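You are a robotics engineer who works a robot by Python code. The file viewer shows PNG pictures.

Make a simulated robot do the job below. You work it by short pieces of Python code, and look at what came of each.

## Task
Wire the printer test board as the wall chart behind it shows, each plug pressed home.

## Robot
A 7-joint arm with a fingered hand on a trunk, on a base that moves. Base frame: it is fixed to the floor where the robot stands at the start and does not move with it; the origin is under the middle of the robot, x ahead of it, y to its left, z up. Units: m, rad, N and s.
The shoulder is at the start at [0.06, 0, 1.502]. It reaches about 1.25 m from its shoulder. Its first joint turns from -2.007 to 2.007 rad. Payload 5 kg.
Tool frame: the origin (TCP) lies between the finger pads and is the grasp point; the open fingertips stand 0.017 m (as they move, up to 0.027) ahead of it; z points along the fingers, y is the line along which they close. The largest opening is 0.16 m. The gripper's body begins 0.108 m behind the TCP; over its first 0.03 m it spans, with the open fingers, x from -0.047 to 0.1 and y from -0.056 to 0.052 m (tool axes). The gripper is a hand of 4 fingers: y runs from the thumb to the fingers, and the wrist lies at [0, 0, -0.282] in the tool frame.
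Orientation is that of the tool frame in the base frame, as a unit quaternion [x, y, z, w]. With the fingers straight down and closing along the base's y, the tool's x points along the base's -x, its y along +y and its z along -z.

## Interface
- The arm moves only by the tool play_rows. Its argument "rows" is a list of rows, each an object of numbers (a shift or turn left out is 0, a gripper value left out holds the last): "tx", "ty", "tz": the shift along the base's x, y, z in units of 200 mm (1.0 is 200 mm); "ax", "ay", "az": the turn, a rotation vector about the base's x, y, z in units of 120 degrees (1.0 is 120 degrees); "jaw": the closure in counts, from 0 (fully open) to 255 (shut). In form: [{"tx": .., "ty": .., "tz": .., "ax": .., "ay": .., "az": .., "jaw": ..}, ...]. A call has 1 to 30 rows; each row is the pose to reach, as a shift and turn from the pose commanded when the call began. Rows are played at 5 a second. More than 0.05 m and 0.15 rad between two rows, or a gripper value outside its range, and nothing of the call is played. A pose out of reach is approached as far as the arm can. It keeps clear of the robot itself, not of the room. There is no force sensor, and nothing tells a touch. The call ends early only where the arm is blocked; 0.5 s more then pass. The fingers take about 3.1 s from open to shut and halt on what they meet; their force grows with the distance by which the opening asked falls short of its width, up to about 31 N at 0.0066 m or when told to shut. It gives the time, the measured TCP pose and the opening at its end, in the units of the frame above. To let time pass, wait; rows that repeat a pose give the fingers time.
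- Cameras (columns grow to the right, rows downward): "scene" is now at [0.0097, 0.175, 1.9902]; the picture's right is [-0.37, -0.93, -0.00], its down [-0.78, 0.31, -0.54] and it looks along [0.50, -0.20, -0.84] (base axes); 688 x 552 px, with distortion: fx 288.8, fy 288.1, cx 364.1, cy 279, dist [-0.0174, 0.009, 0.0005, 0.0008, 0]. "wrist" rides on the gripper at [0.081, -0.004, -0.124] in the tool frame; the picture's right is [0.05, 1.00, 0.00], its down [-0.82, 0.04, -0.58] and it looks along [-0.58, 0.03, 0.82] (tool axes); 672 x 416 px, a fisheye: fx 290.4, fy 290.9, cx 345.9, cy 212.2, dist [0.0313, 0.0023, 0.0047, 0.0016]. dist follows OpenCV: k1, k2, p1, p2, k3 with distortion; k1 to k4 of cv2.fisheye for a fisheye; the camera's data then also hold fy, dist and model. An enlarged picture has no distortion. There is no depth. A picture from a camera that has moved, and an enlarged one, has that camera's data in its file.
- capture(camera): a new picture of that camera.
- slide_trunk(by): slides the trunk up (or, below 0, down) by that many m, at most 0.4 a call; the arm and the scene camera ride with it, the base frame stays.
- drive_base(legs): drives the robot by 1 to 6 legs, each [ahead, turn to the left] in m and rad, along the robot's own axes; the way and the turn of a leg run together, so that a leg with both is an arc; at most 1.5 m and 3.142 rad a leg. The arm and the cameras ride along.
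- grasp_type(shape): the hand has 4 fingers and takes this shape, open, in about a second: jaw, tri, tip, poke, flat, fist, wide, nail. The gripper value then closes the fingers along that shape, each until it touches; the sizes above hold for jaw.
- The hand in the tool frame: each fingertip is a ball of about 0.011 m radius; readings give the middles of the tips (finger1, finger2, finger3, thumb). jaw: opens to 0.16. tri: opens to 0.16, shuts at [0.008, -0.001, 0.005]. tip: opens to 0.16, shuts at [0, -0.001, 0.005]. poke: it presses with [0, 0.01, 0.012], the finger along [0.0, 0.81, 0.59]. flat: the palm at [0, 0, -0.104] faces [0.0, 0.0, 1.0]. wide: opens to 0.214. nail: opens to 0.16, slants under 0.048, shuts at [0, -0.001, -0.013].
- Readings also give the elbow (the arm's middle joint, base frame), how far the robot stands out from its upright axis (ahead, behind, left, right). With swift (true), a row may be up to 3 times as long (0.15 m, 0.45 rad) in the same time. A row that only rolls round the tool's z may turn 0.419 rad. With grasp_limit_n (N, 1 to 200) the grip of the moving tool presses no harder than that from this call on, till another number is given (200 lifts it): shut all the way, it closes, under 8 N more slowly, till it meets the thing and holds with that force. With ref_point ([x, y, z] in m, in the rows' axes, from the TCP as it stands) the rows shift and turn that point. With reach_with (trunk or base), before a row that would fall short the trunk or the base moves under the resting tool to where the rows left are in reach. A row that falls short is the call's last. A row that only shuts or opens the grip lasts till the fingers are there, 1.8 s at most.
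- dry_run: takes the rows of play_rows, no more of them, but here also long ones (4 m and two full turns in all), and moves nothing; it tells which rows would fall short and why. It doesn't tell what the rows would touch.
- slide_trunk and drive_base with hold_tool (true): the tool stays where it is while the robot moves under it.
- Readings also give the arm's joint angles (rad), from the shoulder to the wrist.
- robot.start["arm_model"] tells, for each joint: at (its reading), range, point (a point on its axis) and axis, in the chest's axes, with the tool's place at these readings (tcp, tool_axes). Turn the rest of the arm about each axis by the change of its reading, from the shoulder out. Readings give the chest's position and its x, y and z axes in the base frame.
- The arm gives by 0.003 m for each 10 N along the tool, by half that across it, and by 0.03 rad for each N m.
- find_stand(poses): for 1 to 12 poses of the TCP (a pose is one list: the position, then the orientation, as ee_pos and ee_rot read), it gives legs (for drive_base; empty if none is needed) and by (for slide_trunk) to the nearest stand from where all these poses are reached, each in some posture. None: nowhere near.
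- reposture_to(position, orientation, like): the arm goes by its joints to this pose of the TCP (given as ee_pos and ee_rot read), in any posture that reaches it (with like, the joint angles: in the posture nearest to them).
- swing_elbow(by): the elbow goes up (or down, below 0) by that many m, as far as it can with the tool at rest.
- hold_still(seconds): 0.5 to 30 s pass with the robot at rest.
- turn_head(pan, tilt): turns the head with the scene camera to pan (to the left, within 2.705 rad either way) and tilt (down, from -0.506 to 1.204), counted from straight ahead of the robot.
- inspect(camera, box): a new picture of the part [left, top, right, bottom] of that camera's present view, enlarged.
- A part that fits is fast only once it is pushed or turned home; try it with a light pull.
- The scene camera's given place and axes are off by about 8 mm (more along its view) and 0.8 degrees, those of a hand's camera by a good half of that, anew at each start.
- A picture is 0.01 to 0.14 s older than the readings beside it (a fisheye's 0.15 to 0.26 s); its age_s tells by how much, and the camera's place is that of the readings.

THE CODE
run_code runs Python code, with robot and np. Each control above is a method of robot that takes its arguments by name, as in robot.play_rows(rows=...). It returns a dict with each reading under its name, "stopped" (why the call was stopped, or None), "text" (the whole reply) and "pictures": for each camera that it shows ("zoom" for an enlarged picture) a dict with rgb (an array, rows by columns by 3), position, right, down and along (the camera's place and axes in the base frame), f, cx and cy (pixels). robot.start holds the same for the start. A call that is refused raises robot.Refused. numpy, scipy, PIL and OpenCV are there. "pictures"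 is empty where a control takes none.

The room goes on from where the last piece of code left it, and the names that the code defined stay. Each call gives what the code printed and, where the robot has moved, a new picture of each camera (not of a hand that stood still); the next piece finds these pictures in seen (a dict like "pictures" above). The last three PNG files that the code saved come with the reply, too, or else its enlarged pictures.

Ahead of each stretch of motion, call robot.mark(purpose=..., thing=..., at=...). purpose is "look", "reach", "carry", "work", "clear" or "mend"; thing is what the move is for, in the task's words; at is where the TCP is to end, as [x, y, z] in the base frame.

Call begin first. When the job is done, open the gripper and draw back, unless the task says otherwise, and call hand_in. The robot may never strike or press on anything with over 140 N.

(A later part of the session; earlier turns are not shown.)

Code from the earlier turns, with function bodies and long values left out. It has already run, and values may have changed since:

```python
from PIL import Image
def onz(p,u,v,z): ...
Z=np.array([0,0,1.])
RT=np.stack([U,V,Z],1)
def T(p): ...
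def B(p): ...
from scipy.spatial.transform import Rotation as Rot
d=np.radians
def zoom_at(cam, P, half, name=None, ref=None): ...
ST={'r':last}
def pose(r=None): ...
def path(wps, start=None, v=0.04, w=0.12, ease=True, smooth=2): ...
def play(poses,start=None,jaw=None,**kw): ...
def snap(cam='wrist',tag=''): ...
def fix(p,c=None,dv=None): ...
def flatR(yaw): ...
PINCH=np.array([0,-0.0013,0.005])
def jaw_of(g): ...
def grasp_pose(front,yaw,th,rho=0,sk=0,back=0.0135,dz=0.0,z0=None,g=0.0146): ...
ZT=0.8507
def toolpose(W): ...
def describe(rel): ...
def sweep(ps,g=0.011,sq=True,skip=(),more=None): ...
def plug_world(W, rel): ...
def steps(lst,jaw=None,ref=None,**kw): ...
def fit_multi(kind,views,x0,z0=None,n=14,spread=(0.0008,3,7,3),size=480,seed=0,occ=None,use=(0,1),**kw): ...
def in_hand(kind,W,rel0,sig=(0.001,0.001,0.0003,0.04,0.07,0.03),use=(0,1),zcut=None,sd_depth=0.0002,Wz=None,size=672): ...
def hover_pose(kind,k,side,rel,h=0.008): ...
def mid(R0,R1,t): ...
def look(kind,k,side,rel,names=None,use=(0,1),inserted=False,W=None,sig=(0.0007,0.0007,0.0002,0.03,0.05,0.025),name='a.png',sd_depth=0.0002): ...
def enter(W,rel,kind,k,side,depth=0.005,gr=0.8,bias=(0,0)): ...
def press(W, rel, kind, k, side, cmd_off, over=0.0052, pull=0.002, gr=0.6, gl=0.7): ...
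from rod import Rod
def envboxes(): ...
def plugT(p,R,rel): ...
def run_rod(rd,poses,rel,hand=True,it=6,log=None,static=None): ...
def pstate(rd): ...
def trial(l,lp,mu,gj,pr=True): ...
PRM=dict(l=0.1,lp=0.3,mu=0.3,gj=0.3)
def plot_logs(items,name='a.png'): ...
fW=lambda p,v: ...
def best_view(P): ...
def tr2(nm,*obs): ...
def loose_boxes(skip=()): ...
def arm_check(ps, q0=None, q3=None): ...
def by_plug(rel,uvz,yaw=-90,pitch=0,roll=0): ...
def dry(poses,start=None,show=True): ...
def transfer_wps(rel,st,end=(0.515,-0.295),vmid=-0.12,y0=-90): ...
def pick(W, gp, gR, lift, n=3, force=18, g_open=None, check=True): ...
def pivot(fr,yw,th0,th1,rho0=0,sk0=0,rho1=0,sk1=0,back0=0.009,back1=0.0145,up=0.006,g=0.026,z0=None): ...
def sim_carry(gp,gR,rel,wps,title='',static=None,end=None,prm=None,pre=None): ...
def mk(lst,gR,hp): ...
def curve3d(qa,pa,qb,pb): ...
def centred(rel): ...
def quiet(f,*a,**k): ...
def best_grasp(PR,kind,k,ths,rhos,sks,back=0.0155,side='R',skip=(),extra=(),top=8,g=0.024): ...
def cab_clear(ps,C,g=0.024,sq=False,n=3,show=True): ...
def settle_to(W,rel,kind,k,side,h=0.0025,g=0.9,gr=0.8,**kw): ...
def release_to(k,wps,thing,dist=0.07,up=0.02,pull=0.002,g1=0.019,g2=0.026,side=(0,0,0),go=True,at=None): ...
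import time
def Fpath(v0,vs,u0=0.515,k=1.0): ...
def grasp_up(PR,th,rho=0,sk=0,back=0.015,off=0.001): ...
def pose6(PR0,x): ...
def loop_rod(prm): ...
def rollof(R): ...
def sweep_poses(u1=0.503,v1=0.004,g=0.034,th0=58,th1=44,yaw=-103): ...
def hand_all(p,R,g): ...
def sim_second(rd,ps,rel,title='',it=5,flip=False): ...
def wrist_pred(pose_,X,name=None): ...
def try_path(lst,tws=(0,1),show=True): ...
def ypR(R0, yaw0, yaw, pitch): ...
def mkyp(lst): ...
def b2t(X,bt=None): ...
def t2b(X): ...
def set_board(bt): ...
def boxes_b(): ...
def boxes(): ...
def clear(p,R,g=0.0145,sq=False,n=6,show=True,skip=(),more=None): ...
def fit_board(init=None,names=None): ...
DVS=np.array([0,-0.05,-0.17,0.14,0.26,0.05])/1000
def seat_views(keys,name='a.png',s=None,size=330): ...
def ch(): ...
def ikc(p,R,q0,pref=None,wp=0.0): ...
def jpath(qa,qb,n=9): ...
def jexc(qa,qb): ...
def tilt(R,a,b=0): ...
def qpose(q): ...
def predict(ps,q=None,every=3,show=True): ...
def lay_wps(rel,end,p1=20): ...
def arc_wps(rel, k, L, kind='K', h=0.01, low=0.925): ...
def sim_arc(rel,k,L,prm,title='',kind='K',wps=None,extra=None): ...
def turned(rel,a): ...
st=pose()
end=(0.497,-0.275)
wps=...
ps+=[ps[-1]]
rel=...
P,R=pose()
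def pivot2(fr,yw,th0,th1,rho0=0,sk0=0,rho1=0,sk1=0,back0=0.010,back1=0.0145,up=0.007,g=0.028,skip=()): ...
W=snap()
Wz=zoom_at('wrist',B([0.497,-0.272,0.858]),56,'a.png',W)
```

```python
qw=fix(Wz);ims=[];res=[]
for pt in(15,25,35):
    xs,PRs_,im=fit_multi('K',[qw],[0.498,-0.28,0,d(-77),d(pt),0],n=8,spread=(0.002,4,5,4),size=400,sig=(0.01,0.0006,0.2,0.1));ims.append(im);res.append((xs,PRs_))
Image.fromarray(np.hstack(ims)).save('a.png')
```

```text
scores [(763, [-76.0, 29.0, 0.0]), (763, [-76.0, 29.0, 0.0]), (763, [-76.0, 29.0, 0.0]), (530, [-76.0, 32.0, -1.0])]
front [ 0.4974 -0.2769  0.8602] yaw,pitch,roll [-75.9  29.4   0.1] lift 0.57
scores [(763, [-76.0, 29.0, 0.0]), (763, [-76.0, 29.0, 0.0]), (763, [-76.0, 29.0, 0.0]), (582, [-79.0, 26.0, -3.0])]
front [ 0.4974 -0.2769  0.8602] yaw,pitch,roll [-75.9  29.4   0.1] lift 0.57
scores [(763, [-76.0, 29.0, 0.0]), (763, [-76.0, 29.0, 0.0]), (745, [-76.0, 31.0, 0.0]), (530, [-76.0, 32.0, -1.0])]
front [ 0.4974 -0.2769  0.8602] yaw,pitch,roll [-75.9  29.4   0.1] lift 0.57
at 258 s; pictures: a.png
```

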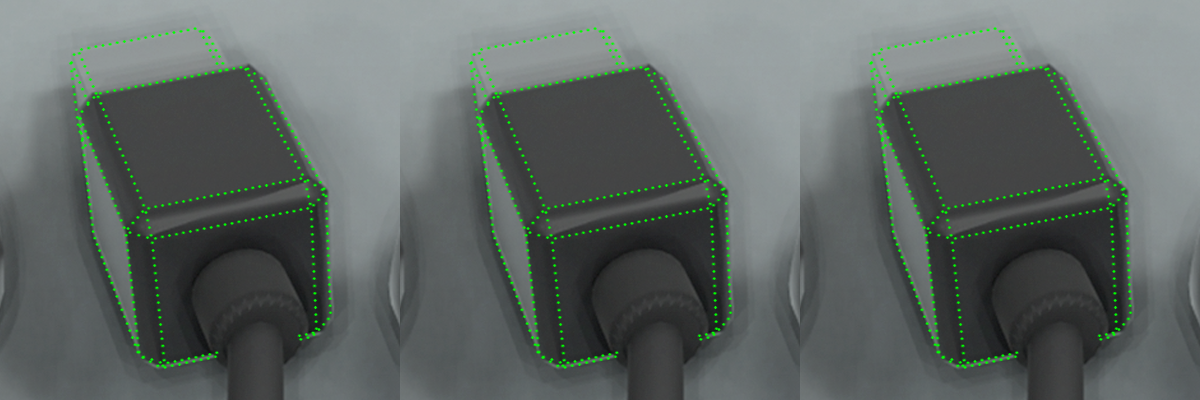

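```python
xs,PR=res[0];PR=(PR[0]-Z*0.0003,PR[1])
gp,gR=grasp_up(PR,d(29),d(0),d(3),back=0.0152,off=0.0015);rel=(gR.T@(PR[0]-gp),gR.T@PR[1]);describe(rel)
clear(gp,gR,0.026,False,4,more=loose_boxes());clear(gp,gR,0.011,True,3,more=loose_boxes())
st=pose();ps=path([(gp+Z*0.004,mid(st[1],gR,0.6)),(gp,gR)],st,v=0.02,w=0.11);ps+=[ps[-1]];sweep(ps,0.028,False);predict(ps,None,30)
if dry(ps,st):
    play(ps,st,jaw_of(0.028))
    W=snap();Wz=zoom_at('wrist',PR[0]-PR[1][:,0]*0.006,56,None,W);qw=fix(Wz)
    xs,PR,im=fit_multi('K',[qw],xs,n=8,spread=(0.0015,3,4,3),size=480,sig=(0.01,0.0006,0.2,0.1));Image.fromarray(im).save('a.png')
    P,R=toolpose(W);describe((R.T@(PR[0]-P),R.T@PR[1]))
```

```text
theta 29.0 rho 0.0 skew 3.0  pinch in plug mm [-15.2   0.    1.5] tip in tool [11.53 -2.69 28.87]
   [(5.4, 'thtip', 'table'), (7.0, 'f2tip', 'table'), (36.6, 'thpip', 'board'), (42.4, 'thtip', 'R1Nb')]
   [(5.5, 'thtip', 'table'), (6.9, 'f2tip', 'table'), (23.6, 'f3tip', 'table')]
  min clearance [((5.3, 'thtip', 'table'), 6), ((5.3, 'thtip', 'table'), 7), ((6.2, 'thtip', 'table'), 5)]
0 [ 0.78  1.22  0.65  2.43 -1.95  1.68 -1.48] [ 0.51 -0.32  1.39] 
7 [ 1.09  1.03  0.74  2.54 -2.14  1.2  -1.84] [ 0.38 -0.38  1.48] 
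  elbow max v -0.32 max u 0.51  min q6 1.20  q7 -1.84..-1.48  q5 -2.14..-1.95
t 259.8 stop None uvz [ 0.4937 -0.2631  0.8736] gap 0.0284 q [1.084, 1.026, 0.735, 2.546, -2.143, 1.206, -1.827] elbow [ 0.38 -0.38  1.48] chest z 1.253
 err mm [ 1.  -0.7  0.6] rot [-0.0034 -0.0012  0.0015]
scores [(819, [-76.0, 32.0, -1.0]), (819, [-76.0, 32.0, -1.0]), (714, [-75.0, 32.0, 2.0]), (692, [-76.0, 28.0, -1.0])]
front [ 0.498  -0.278   0.8603] yaw,pitch,roll [-75.8  31.8  -0.5] lift 0.25
 theta 26.3 rho -0.9 skew 2.9  pinch in plug mm [-16.2   0.1  -0.2] tip in tool [12.31 -2.62 29.53]
at 260 s; pictures: scene, wrist, a.png
```

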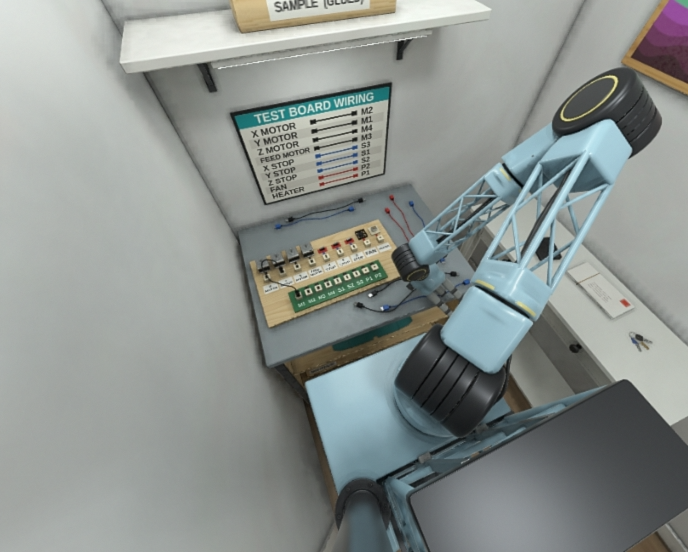

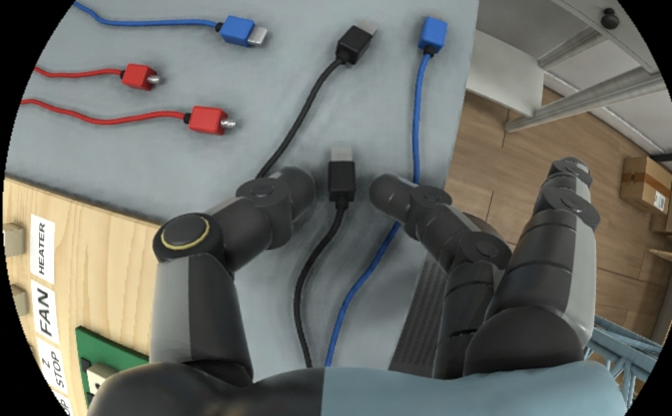

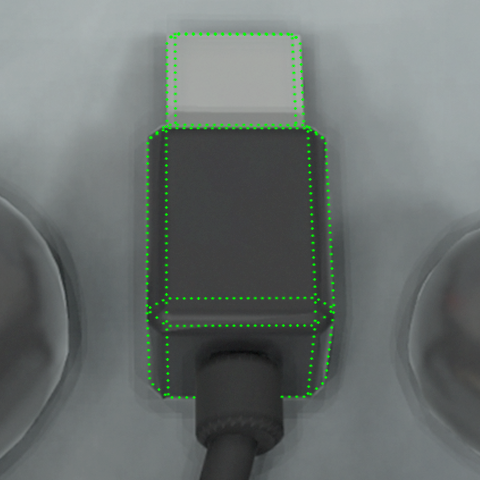

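```python
P,R=toolpose(W);st=pose();sh=PR[1][:,0]*0.0013+PR[1][:,2]*0.0008;rel=(R.T@(PR[0]-P-sh),R.T@PR[1]);g0=(st[0]+sh,st[1])
wps=[by_plug(rel,(0.50,-0.265,0.895),yaw=-82,pitch=25),by_plug(rel,(0.495,-0.18,0.99),yaw=-90,pitch=12),by_plug(rel,(0.48,-0.07,1.10),yaw=-90,pitch=5,roll=-3),by_plug(rel,(0.468,-0.012,1.162),yaw=-90,pitch=5,roll=-3)]
lift=path(wps,g0,v=0.03,w=0.1);ps=[g0,g0,g0]+lift;predict(ps,None,6);arm_check(ps)
if dry(ps,st):
    play(ps,st,[jaw_of(0.028)]+[255]*(len(ps)-1),grasp_limit_n=18);time.sleep(3)
    W=snap();rel,im=in_hand('K',W,centred(rel),sig=(0.001,0.001,0.0004,0.03,0.08,0.06));Image.fromarray(im).save('a.png');z=zoom_at('scene',B([0.49,0.03,0.90]),30,'b.png')
```

```text
0 [ 1.09  1.02  0.73  2.54 -2.14  1.2  -1.84] [ 0.38 -0.38  1.49] 
6 [ 0.88  0.98  0.84  2.56 -1.84  1.46 -1.6 ] [ 0.45 -0.31  1.51] 
12 [ 0.56  0.87  1.06  2.51 -1.28  1.7  -1.45] [ 0.51 -0.18  1.56] 
18 [ 0.42  0.73  1.27  2.42 -0.93  1.82 -1.5 ] [ 0.48 -0.1   1.62] 
  elbow max v -0.10 max u 0.51  min q6 1.20  q7 -1.84..-1.45  q5 -2.14..-0.93
  wrist max z near shelf None max u 0.505 max v 0.248
t 264.8 stop None uvz [0.4654 0.01   1.1662] gap 0.0107 q [0.361, 0.637, 1.176, 2.423, -0.906, 1.738, -1.552] elbow [ 0.46 -0.07  1.64] chest z 1.2528
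 err mm [-1.7  2.9 -0.4] rot [-0.0008 -0.     -0.0047]
search 0.61 (next -) [ -0.2   1.9   0.   18.4 -74.3  27.2]
d [-0.   -0.04  0.02  8.41 -1.99  1.49] depth 0.02 rms 0.6 n 225
 theta 30.7 rho 0.9 skew 4.6  pinch in plug mm [-14.7   0.9   0.6] tip in tool [12.72 -2.52 27.71]
at 267 s; pictures: scene, wrist, a.png, b.png
```

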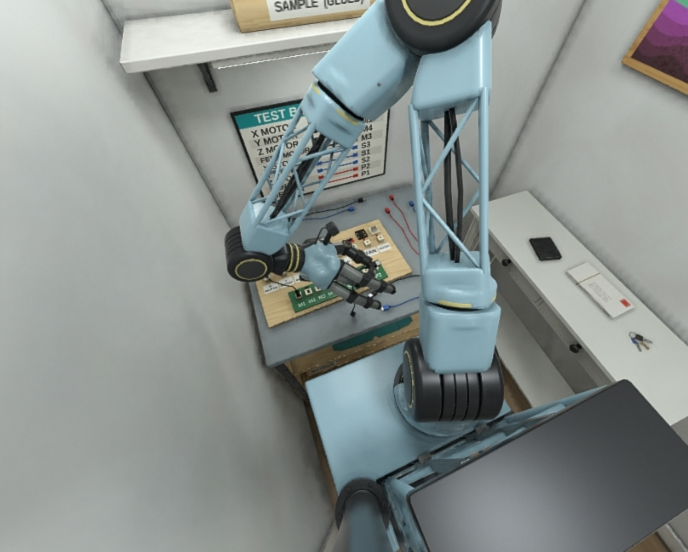

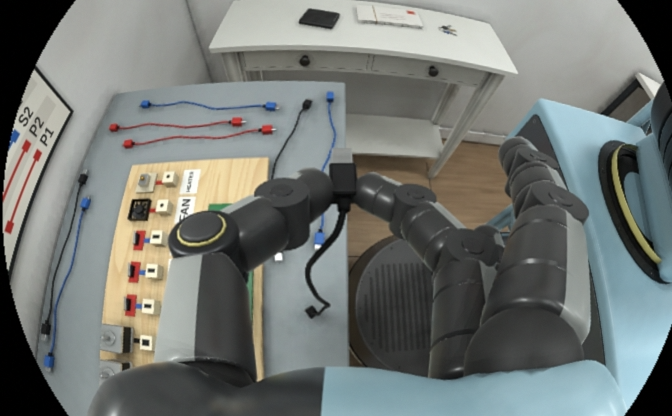

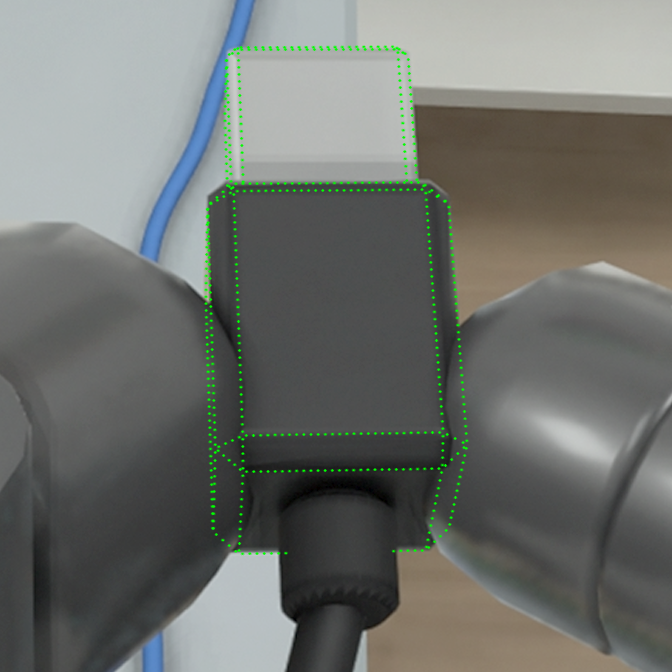

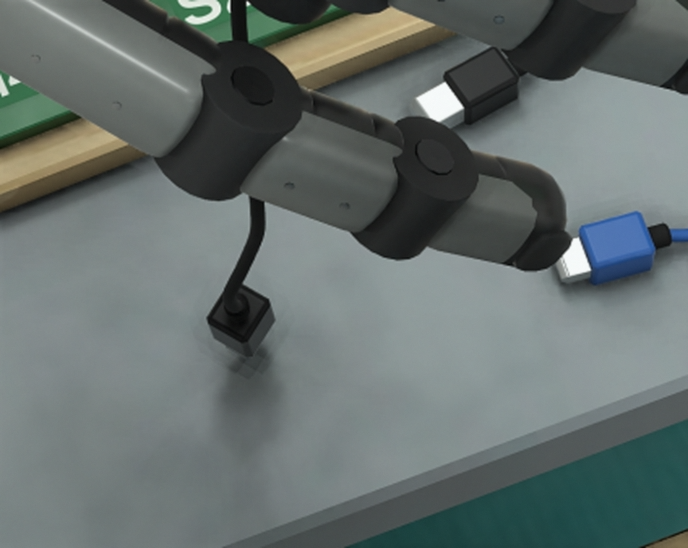

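```python
qz=fix(z,None,DVS);print(T(onz(qz,240,312,0.905)),T(onz(qz,250,405,ZT)))
st=pose()
wps=[by_plug(rel,(0.468,-0.018,1.132),pitch=5,roll=-3),by_plug(rel,(0.495,-0.08,1.075),pitch=5,roll=-3),by_plug(rel,(0.555,-0.17,0.99),yaw=-85,pitch=3),by_plug(rel,(0.62,-0.215,0.945),yaw=-80,pitch=5)]
ps=path(wps,st,v=0.028,w=0.1);ps+=[ps[-1]];predict(ps,None,6);sweep(ps,0.011,True)
if dry(ps,st):
    play(ps,st,255,grasp_limit_n=18);z=zoom_at('scene',B([0.53,0.0,0.87]),45,'b.png')
```

```text
[0.4797 0.0522 0.905 ] [0.4752 0.0524 0.8507]
0 [ 0.38  0.65  1.17  2.42 -0.92  1.71 -1.56] [ 0.46 -0.08  1.64] 
6 [ 0.49  0.82  0.95  2.45 -1.29  1.61 -1.56] [ 0.5  -0.15  1.57] 
12 [ 0.56  0.97  0.73  2.34 -1.69  1.54 -1.65] [ 0.53 -0.2   1.51] 
15 [ 0.57  0.98  0.71  2.3  -1.74  1.51 -1.7 ] [ 0.53 -0.21  1.5 ] 
  elbow max v -0.08 max u 0.53  min q6 1.51  q7 -1.70..-1.55  q5 -1.74..-0.92
  min clearance [((63.6, 'f3tip', 'table'), 14), ((63.6, 'f3tip', 'table'), 15), ((65.5, 'wj', 'leftwall'), 0)]
t 270.4 stop None uvz [ 0.6154 -0.198   0.947 ] gap 0.0105 q [0.578, 0.99, 0.705, 2.304, -1.744, 1.517, -1.703] elbow [ 0.53 -0.21  1.5 ] chest z 1.2519
 err mm [-1.3 -1.5 -2.9] rot [-0.0011  0.0064  0.0027]
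at 271 s; pictures: scene, wrist, b.png
```

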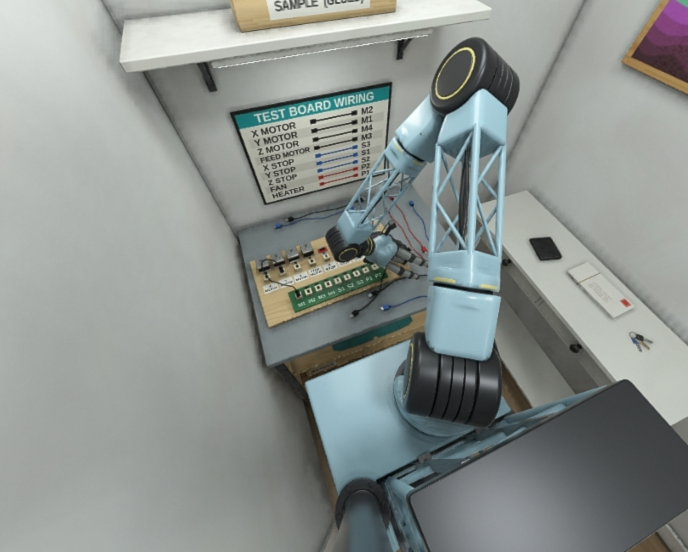

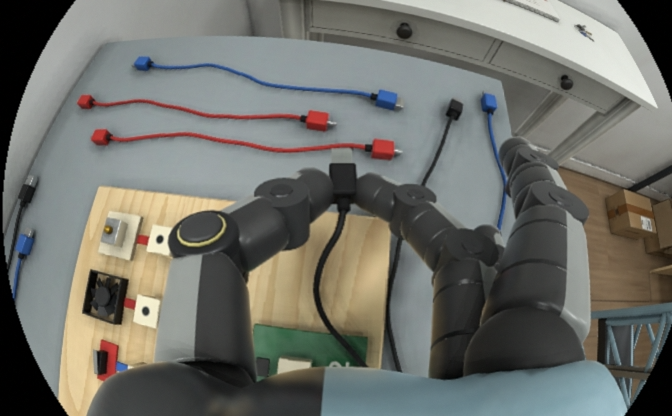

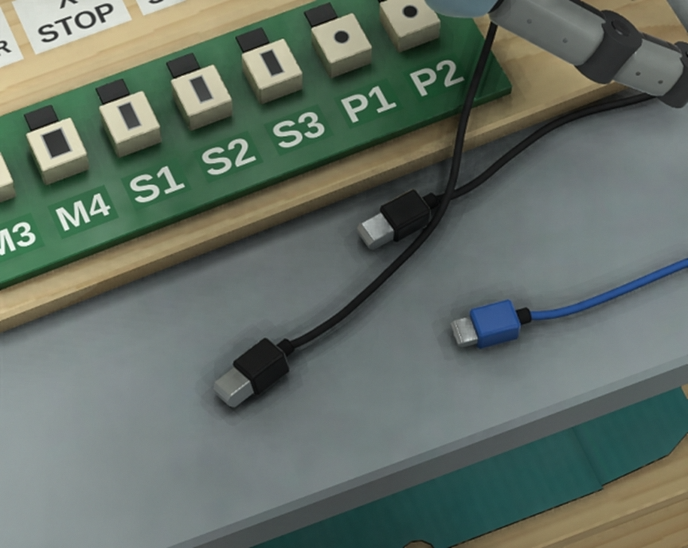

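```python
hp=hover_pose('K','M2','R',rel,0.010);st=pose()
def kinked(rel,a):
    R=rel[1]@Rot.from_rotvec([0,-a,0]).as_matrix();rear=rel[0]-rel[1][:,0]*0.0259;return rear+R[:,0]*0.0259,R
def sim_from(st,rel,wps,end,prm,title='',kink=25,kind='K',k=None):
    rk=kinked(rel,d(kink));bx=envboxes()+[(np.array(a),np.array(b)) for a,b in loose_boxes().values()]
    rd=Rod(*plugT(*st,rk),boxes=bx,**prm);yw=end[2];PRe=(np.array([end[0],end[1],ZT+0.0073]),RT.T@flatR(d(yw)))
    rd.R=np.array([RT.T@flatR(np.arctan2(*(np.array(end[:2])-rd.P[:2])[::-1]))]*15);rd.goal=PRe;rd.settle(400);rd.goal=None;rd.settle(100);log=[]
    run_rod(rd,[st]+path(wps,st),rk,it=4,log=log);rd.settle(150);a=pstate(rd);rd.sph=None;rd.settle(400)
    print(title,'|',a,'| free:',pstate(rd),'maxF %.2f'%max(l[3] for l in log),'max free pitch %.0f'%max(-np.degrees(np.arcsin(l[1][1][2,0])) for l in log));return title,log,rd
def arc2(z1,z2,z3):
    return [by_plug(rel,(0.655,-0.16,z1),yaw=-78,pitch=30),by_plug(rel,(0.70,-0.06,z2),yaw=-80,pitch=48),by_plug(rel,(0.675,0.045,z3),yaw=-86,pitch=68),by_plug(rel,(0.605,0.095,0.975),pitch=85),(hp[0]+B([-0.003,-0.022,0.036]),hp[1]),hp]
items=[];hm=hover_pose('K','M2','R',rel,-0.0118)
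for zz in[(0.965,0.965,0.97),(0.99,0.99,0.985)]:
    for prm in[PRM,dict(l=0.09,lp=0.2,mu=0.7,gj=0.8),dict(l=0.08,lp=0.15,mu=0.8,gj=0.8)]: items.append(sim_from(st,rel,arc2(*zz)+[hm],(0.478,0.05,110),prm,str(zz)))
plot_logs(items,'a.png')
```

```text
(0.965, 0.965, 0.97) | front [0.469 0.06  0.857] yaw -97 pitch 2 wide-tilt 1 apex 0.946 | free: front [0.469 0.06  0.857] yaw -97 pitch 2 wide-tilt 1 apex 0.946 maxF 0.07 max free pitch 17
(0.965, 0.965, 0.97) | front [0.48  0.056 0.858] yaw -97 pitch -0 wide-tilt 1 apex 0.942 | free: front [0.48  0.056 0.858] yaw -97 pitch -0 wide-tilt 1 apex 0.942 maxF 0.07 max free pitch 7
(0.965, 0.965, 0.97) | front [0.473 0.047 0.86 ] yaw -108 pitch -7 wide-tilt 83 apex 0.934 | free: front [0.473 0.047 0.86 ] yaw -108 pitch -7 wide-tilt 83 apex 0.934 maxF 0.10 max free pitch 4
(0.99, 0.99, 0.985) | front [0.481 0.068 0.857] yaw -92 pitch 1 wide-tilt 1 apex 0.945 | free: front [0.481 0.068 0.857] yaw -92 pitch 1 wide-tilt 1 apex 0.945 maxF 0.08 max free pitch 17
(0.99, 0.99, 0.985) | front [0.475 0.062 0.858] yaw -102 pitch -1 wide-tilt 87 apex 0.938 | free: front [0.475 0.062 0.858] yaw -102 pitch -1 wide-tilt 87 apex 0.938 maxF 0.07 max free pitch 13
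(0.99, 0.99, 0.985) | front [0.486 0.054 0.86 ] yaw -107 pitch -7 wide-tilt 83 apex 0.935 | free: front [0.486 0.054 0.86 ] yaw -107 pitch -7 wide-tilt 83 apex 0.935 maxF 0.08 max free pitch 8
at 271 s; pictures: a.png
```

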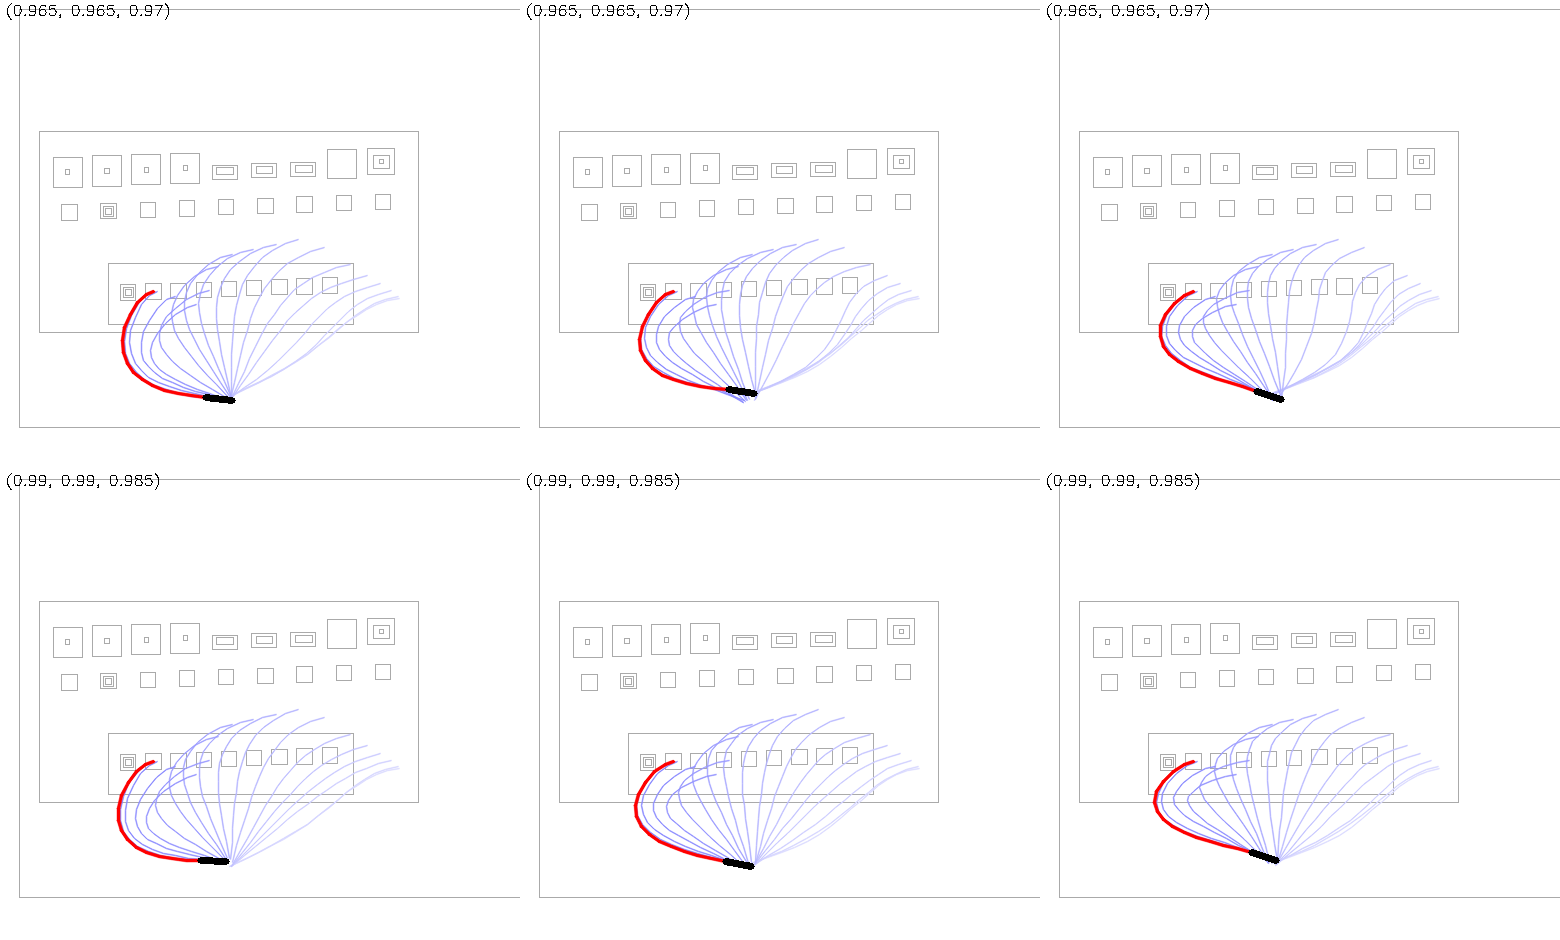

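```python
def arc3(ys,zs,ps_):
    return [by_plug(rel,(0.655,-0.16,zs[0]),yaw=ys[0],pitch=ps_[0]),by_plug(rel,(0.705,-0.06,zs[1]),yaw=ys[1],pitch=ps_[1]),by_plug(rel,(0.69,0.045,zs[2]),yaw=ys[2],pitch=ps_[2]),by_plug(rel,(0.635,0.11,zs[3]),yaw=ys[3],pitch=ps_[3]),(hp[0]+B([0.0,-0.015,0.024]),hp[1]),hp]
BAD=[dict(l=0.09,lp=0.2,mu=0.7,gj=0.8),dict(l=0.08,lp=0.15,mu=0.8,gj=0.8)];items=[]
for nm,a in[('follow',([-65,-50,-45,-70],[0.96,0.96,0.955,0.945],[25,35,55,82])),('low',([-78,-80,-86,-90],[0.955,0.95,0.945,0.945],[25,35,55,82])),('cw',([-85,-100,-110,-100],[0.96,0.96,0.955,0.945],[25,35,55,82]))]:
    for prm in BAD:
        items.append(sim_from(st,rel,arc3(*a)+[hm],(0.478,0.05,110),prm,nm));print('   roll',[int(rollof(l[1][1])) for l in items[-1][1]][::2])
plot_logs(items,'a.png')
```

```text
follow | front [0.464 0.032 0.858] yaw -103 pitch 0 wide-tilt 0 apex 0.941 | free: front [0.464 0.032 0.858] yaw -103 pitch 0 wide-tilt 0 apex 0.942 maxF 0.09 max free pitch 12
   roll [0, 0, 0, 0, 0, 0, 18, 88, 87, 1, 0]
follow | front [0.473 0.026 0.858] yaw -103 pitch -2 wide-tilt 0 apex 0.937 | free: front [0.473 0.026 0.858] yaw -103 pitch -2 wide-tilt 0 apex 0.937 maxF 0.10 max free pitch 0
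   roll [0, 0, 0, 0, 0, 0, 0, 0, 60, 89, 0]
low | front [0.473 0.042 0.858] yaw -99 pitch 0 wide-tilt 0 apex 0.942 | free: front [0.473 0.042 0.858] yaw -99 pitch 0 wide-tilt 0 apex 0.942 maxF 0.11 max free pitch 7
   roll [0, 0, 0, 0, 0, 41, 77, 88, 0, 0]
low | front [0.487 0.028 0.859] yaw -94 pitch -3 wide-tilt 1 apex 0.937 | free: front [0.487 0.028 0.859] yaw -94 pitch -3 wide-tilt 1 apex 0.937 maxF 0.38 max free pitch 0
   roll [0, 0, 0, 0, 0, 0, 5, 89, 88, 0]
cw | front [0.491 0.057 0.858] yaw -96 pitch -2 wide-tilt 87 apex 0.938 | free: front [0.491 0.057 0.858] yaw -96 pitch -2 wide-tilt 87 apex 0.938 maxF 0.10 max free pitch 2
   roll [0, 0, 0, 1, 66, 88, 89, 89, 89, 88]
cw | front [0.49  0.044 0.86 ] yaw -104 pitch -7 wide-tilt 83 apex 0.935 | free: front [0.49  0.044 0.86 ] yaw -104 pitch -7 wide-tilt 83 apex 0.935 maxF 0.22 max free pitch 0
   roll [0, 0, 0, 0, 0, 89, 89, 89, 89, 88]
at 271 s; pictures: a.png
```

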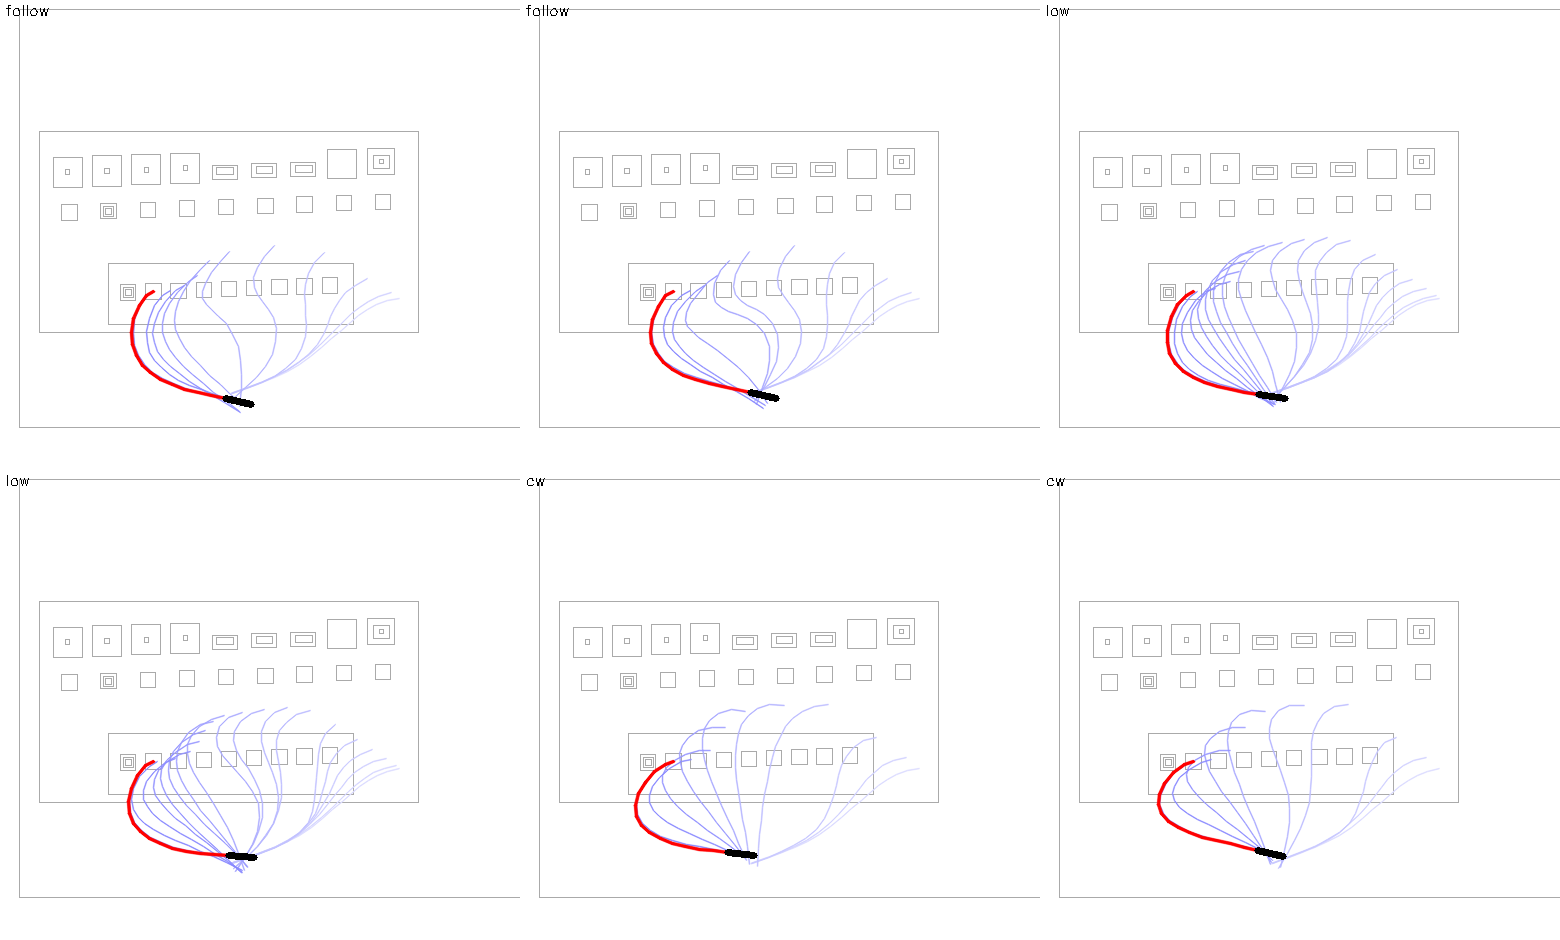

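```python
wps=arc3([-70,-62,-64,-80],[0.963,0.962,0.957,0.952],[25,36,56,82]);ps=path(wps,st,v=0.03,w=0.11);ps+=[ps[-1]];predict(ps,None,6);sweep(ps,0.011,True)
if dry(ps,st):
    robot.mark(purpose='mend',thing='M2 plug of the X MOTOR lead',at=list(hm[0]))
    play(ps,st,255,grasp_limit_n=18)
    W,rel=look('K','M2','R',rel,names=['M2','M3','M4','ZM','FM']);z=zoom_at('scene',B([0.54,0.08,0.87]),45,'b.png')
```

```text
0 [ 0.6   0.97  0.73  2.31 -1.74  1.48 -1.74] [ 0.52 -0.22  1.51] 
6 [ 0.73  0.9   1.    2.21 -1.55  1.17 -2.22] [ 0.48 -0.24  1.54] 
12 [ 0.79  1.08  1.22  2.1  -1.18  1.07 -2.41] [ 0.49 -0.29  1.48] 
18 [ 0.98  1.28  1.25  2.22 -1.09  0.72 -2.24] [ 0.46 -0.37  1.38] 
21 [ 0.93  1.3   1.2   2.22 -1.14  0.68 -2.21] [ 0.47 -0.36  1.37] 
  elbow max v -0.22 max u 0.52  min q6 0.68  q7 -2.42..-1.74  q5 -1.74..-1.05
  min clearance [((22.7, 'thtip', 'plugM1'), 20), ((22.7, 'thtip', 'plugM1'), 21), ((30.0, 'thtip', 'bootM1'), 19)]
t 275.1 stop None uvz [0.6272 0.1569 0.9302] gap 0.0104 q [0.918, 1.274, 1.189, 2.211, -1.11, 0.658, -2.222] elbow [ 0.48 -0.36  1.38] chest z 1.2523
 err mm [ 3.7 -0.7  1.9] rot [-0.0005  0.0021 -0.0041]
search 0.70 (next -) [  0.   -0.    0.1 -11.7  -1.7  -9.8]
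d [-0.   -0.    0.05 -4.35 -1.91  0.6 ] depth 0.04 rms 0.46 n 215
 theta 30.9 rho 0.0 skew 4.1  pinch in plug mm [-14.8   0.9   0.7] tip in tool [12.82 -2.29 27.79]
cam  M2:29/0.08 M3:28/0.11 M4:27/0.04 ZM:26/0.10 FM:23/0.05 dv [ 0.5   0.45 -0.84 -0.61  0.5   1.13] sd [0.2  0.2  0.12]
tip - socket mm [ 1.32 -1.64 13.48] front [ 1.49 -1.6  25.31] rot err deg [-0.16  0.82  0.72]
at 275 s; pictures: scene, wrist, a.png, b.png
```

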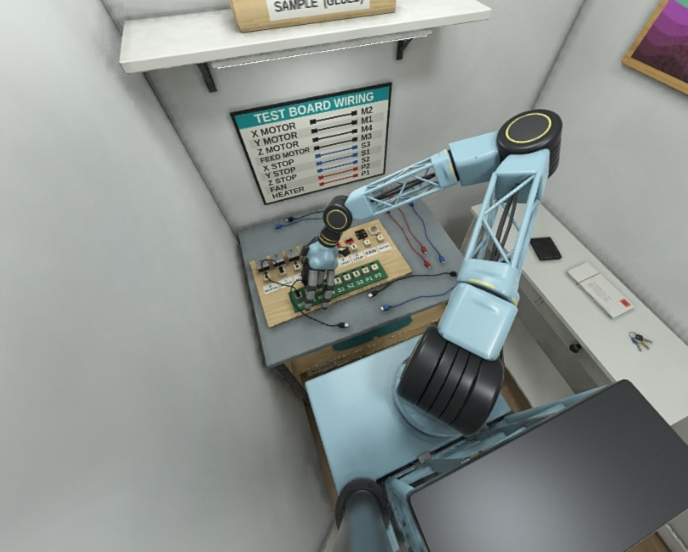

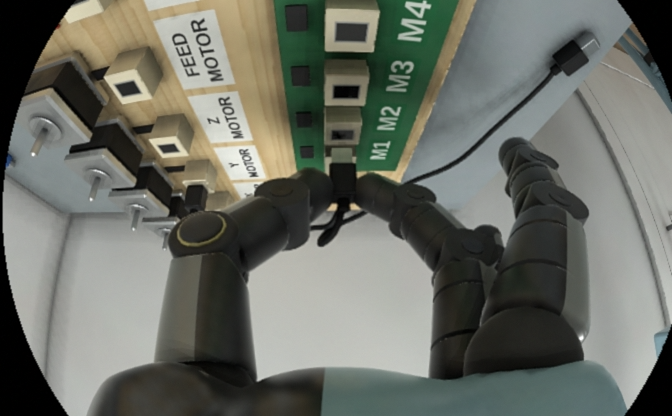

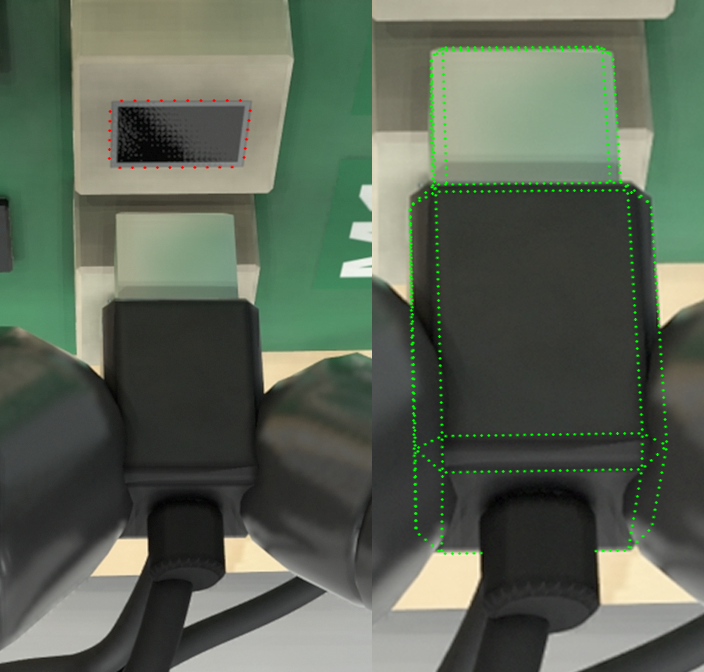

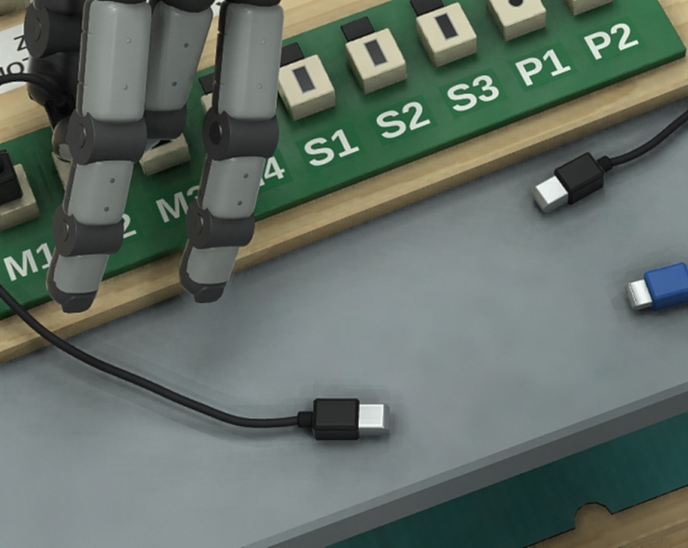

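```python
settle_to(W,rel,'K','M2','R',h=0.0038,g=0.8)
W,rel=look('K','M2','R',rel,names=['M2','M3','M4','ZM','FM'])
```

```text
t 275.8 stop None uvz [0.6236 0.1584 0.9205] gap 0.0104 q [0.915, 1.274, 1.164, 2.222, -1.143, 0.621, -2.203] elbow [ 0.48 -0.36  1.38] chest z 1.2523
search 0.72 (next -) [-0.  -0.1  0.  10.8  2.9  0. ]
d [  0.03   0.02  -0.01 -10.35   0.88  -0.95] depth -0.02 rms 0.47 n 227
 theta 30.7 rho 0.1 skew 4.0  pinch in plug mm [-14.8   0.8   0.7] tip in tool [12.73 -2.3  27.82]
cam  M2:22/0.06 M3:29/0.08 M4:32/0.12 ZM:28/0.09 FM:24/0.06 dv [-0.33  1.33 -0.79 -0.19  0.3   0.82] sd [0.18 0.2  0.13]
tip - socket mm [-0.09  0.11  5.22] front [-0.06  0.03 17.05] rot err deg [0.37 0.12 0.18]
at 276 s; pictures: scene, wrist, a.png
```

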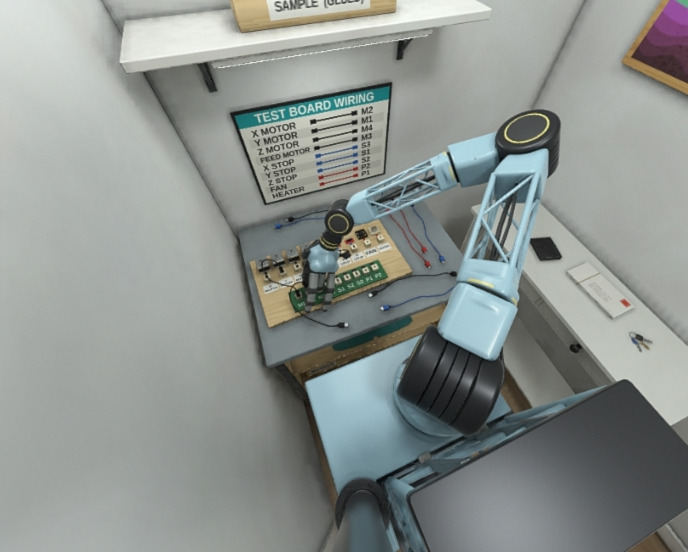

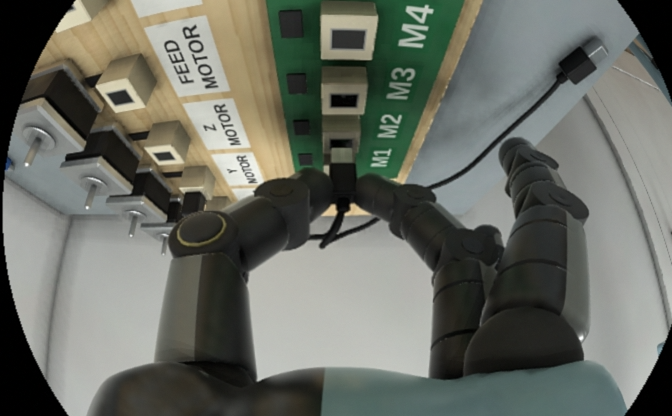

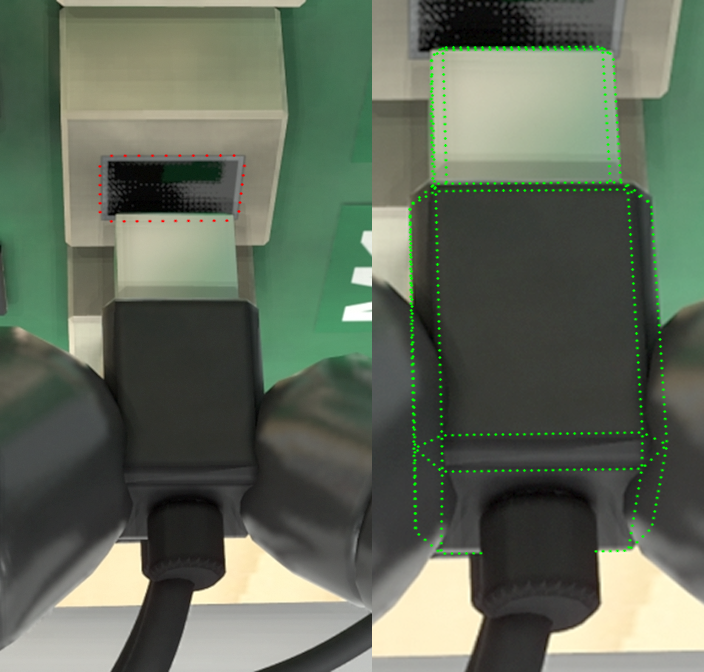

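```python
robot.mark(purpose='work',thing='X MOTOR lead plug into M2',at=list(pose()[0]-Z*0.012))
enter(W,rel,'K','M2','R')
W,rel2=look('K','M2','R',rel,inserted=True,names=['M3','M4','ZM','FM'])
```

```text
tip - socket mm [-0.09  0.11  5.22] front [-0.06  0.03 17.05] rot err deg [0.37 0.12 0.18]
t 277.0 stop None uvz [0.6243 0.1568 0.9119] gap 0.0106 q [0.906, 1.276, 1.147, 2.224, -1.175, 0.607, -2.182] elbow [ 0.48 -0.35  1.38] chest z 1.2523
search 0.82 (next -) [ -0.2  -0.1  -0.1  13.6 -40.7  -1.8]
d [ 0.02  0.01 -0.03 -9.65  1.16 -3.51] depth -0.03 rms 0.37 n 125
 theta 33.0 rho 0.4 skew 3.7  pinch in plug mm [-14.6   0.8   0.7] tip in tool [13.54 -2.21 27.09]
cam  M3:30/0.10 M4:27/0.17 ZM:26/0.06 FM:22/0.07 dv [-0.19  1.11  0.75 -1.2   1.07  2.18] sd [0.2  0.18 0.18]
tip - socket mm [-0.3  -0.93 -4.55] front [-0.29 -0.45  7.27] rot err deg [-2.36  0.04 -0.23]
at 277 s; pictures: scene, wrist, a.png
```

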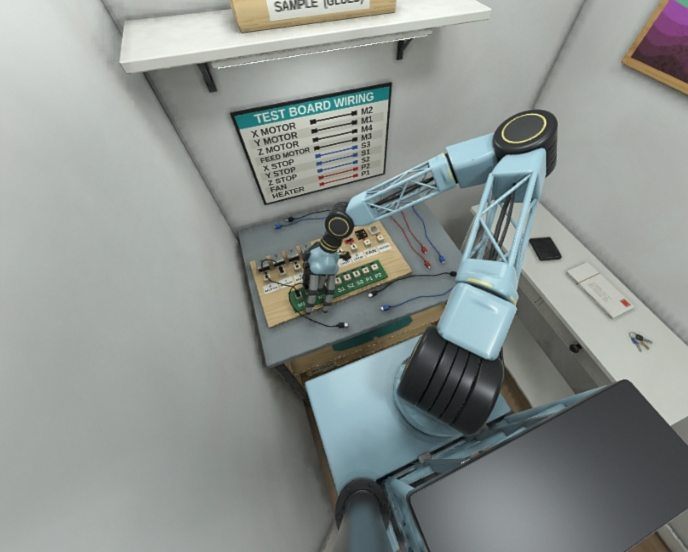

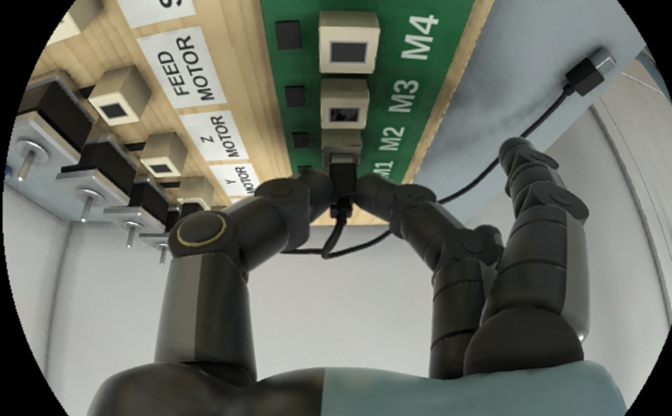

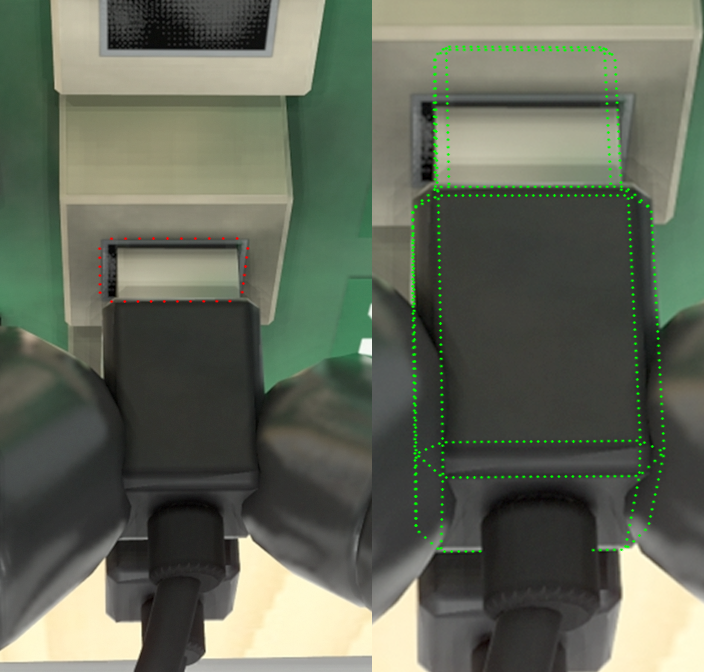

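```python
press(W,rel2,'K','M2','R',cmd_off=0.0007,gr=0.4)
W,rel3=look('K','M2','R',rel2,inserted=True,names=['M3','M4','ZM','FM'])
```

```text
tip - socket mm [-0.3  -0.93 -4.55] front [-0.29 -0.45  7.27] rot err deg [-2.36  0.04 -0.23]
t 278.7 stop None uvz [0.6239 0.1575 0.9055] gap 0.012 q [0.909, 1.293, 1.136, 2.217, -1.173, 0.6, -2.199] elbow [ 0.48 -0.36  1.37] chest z 1.2519
search 0.81 (next -) [-0.5  0.4 -0.  14.   2.7  8. ]
d [ 0.07  0.05 -0.1  -2.75 15.35  2.12] depth -0.12 rms 0.44 n 108
 theta 31.9 rho 1.0 skew 4.3  pinch in plug mm [-14.1   1.2   0.7] tip in tool [12.81 -2.01 26.95]
cam  M3:30/0.07 M4:30/0.04 ZM:30/0.08 FM:23/0.06 dv [-0.15 -0.01  0.22 -0.81  0.65  2.45] sd [0.19 0.17 0.17]
tip - socket mm [  0.05  -0.36 -11.93] front [-0.04 -0.27 -0.1 ] rot err deg [-0.43 -0.4  -0.82]
at 279 s; pictures: scene, wrist, a.png
```

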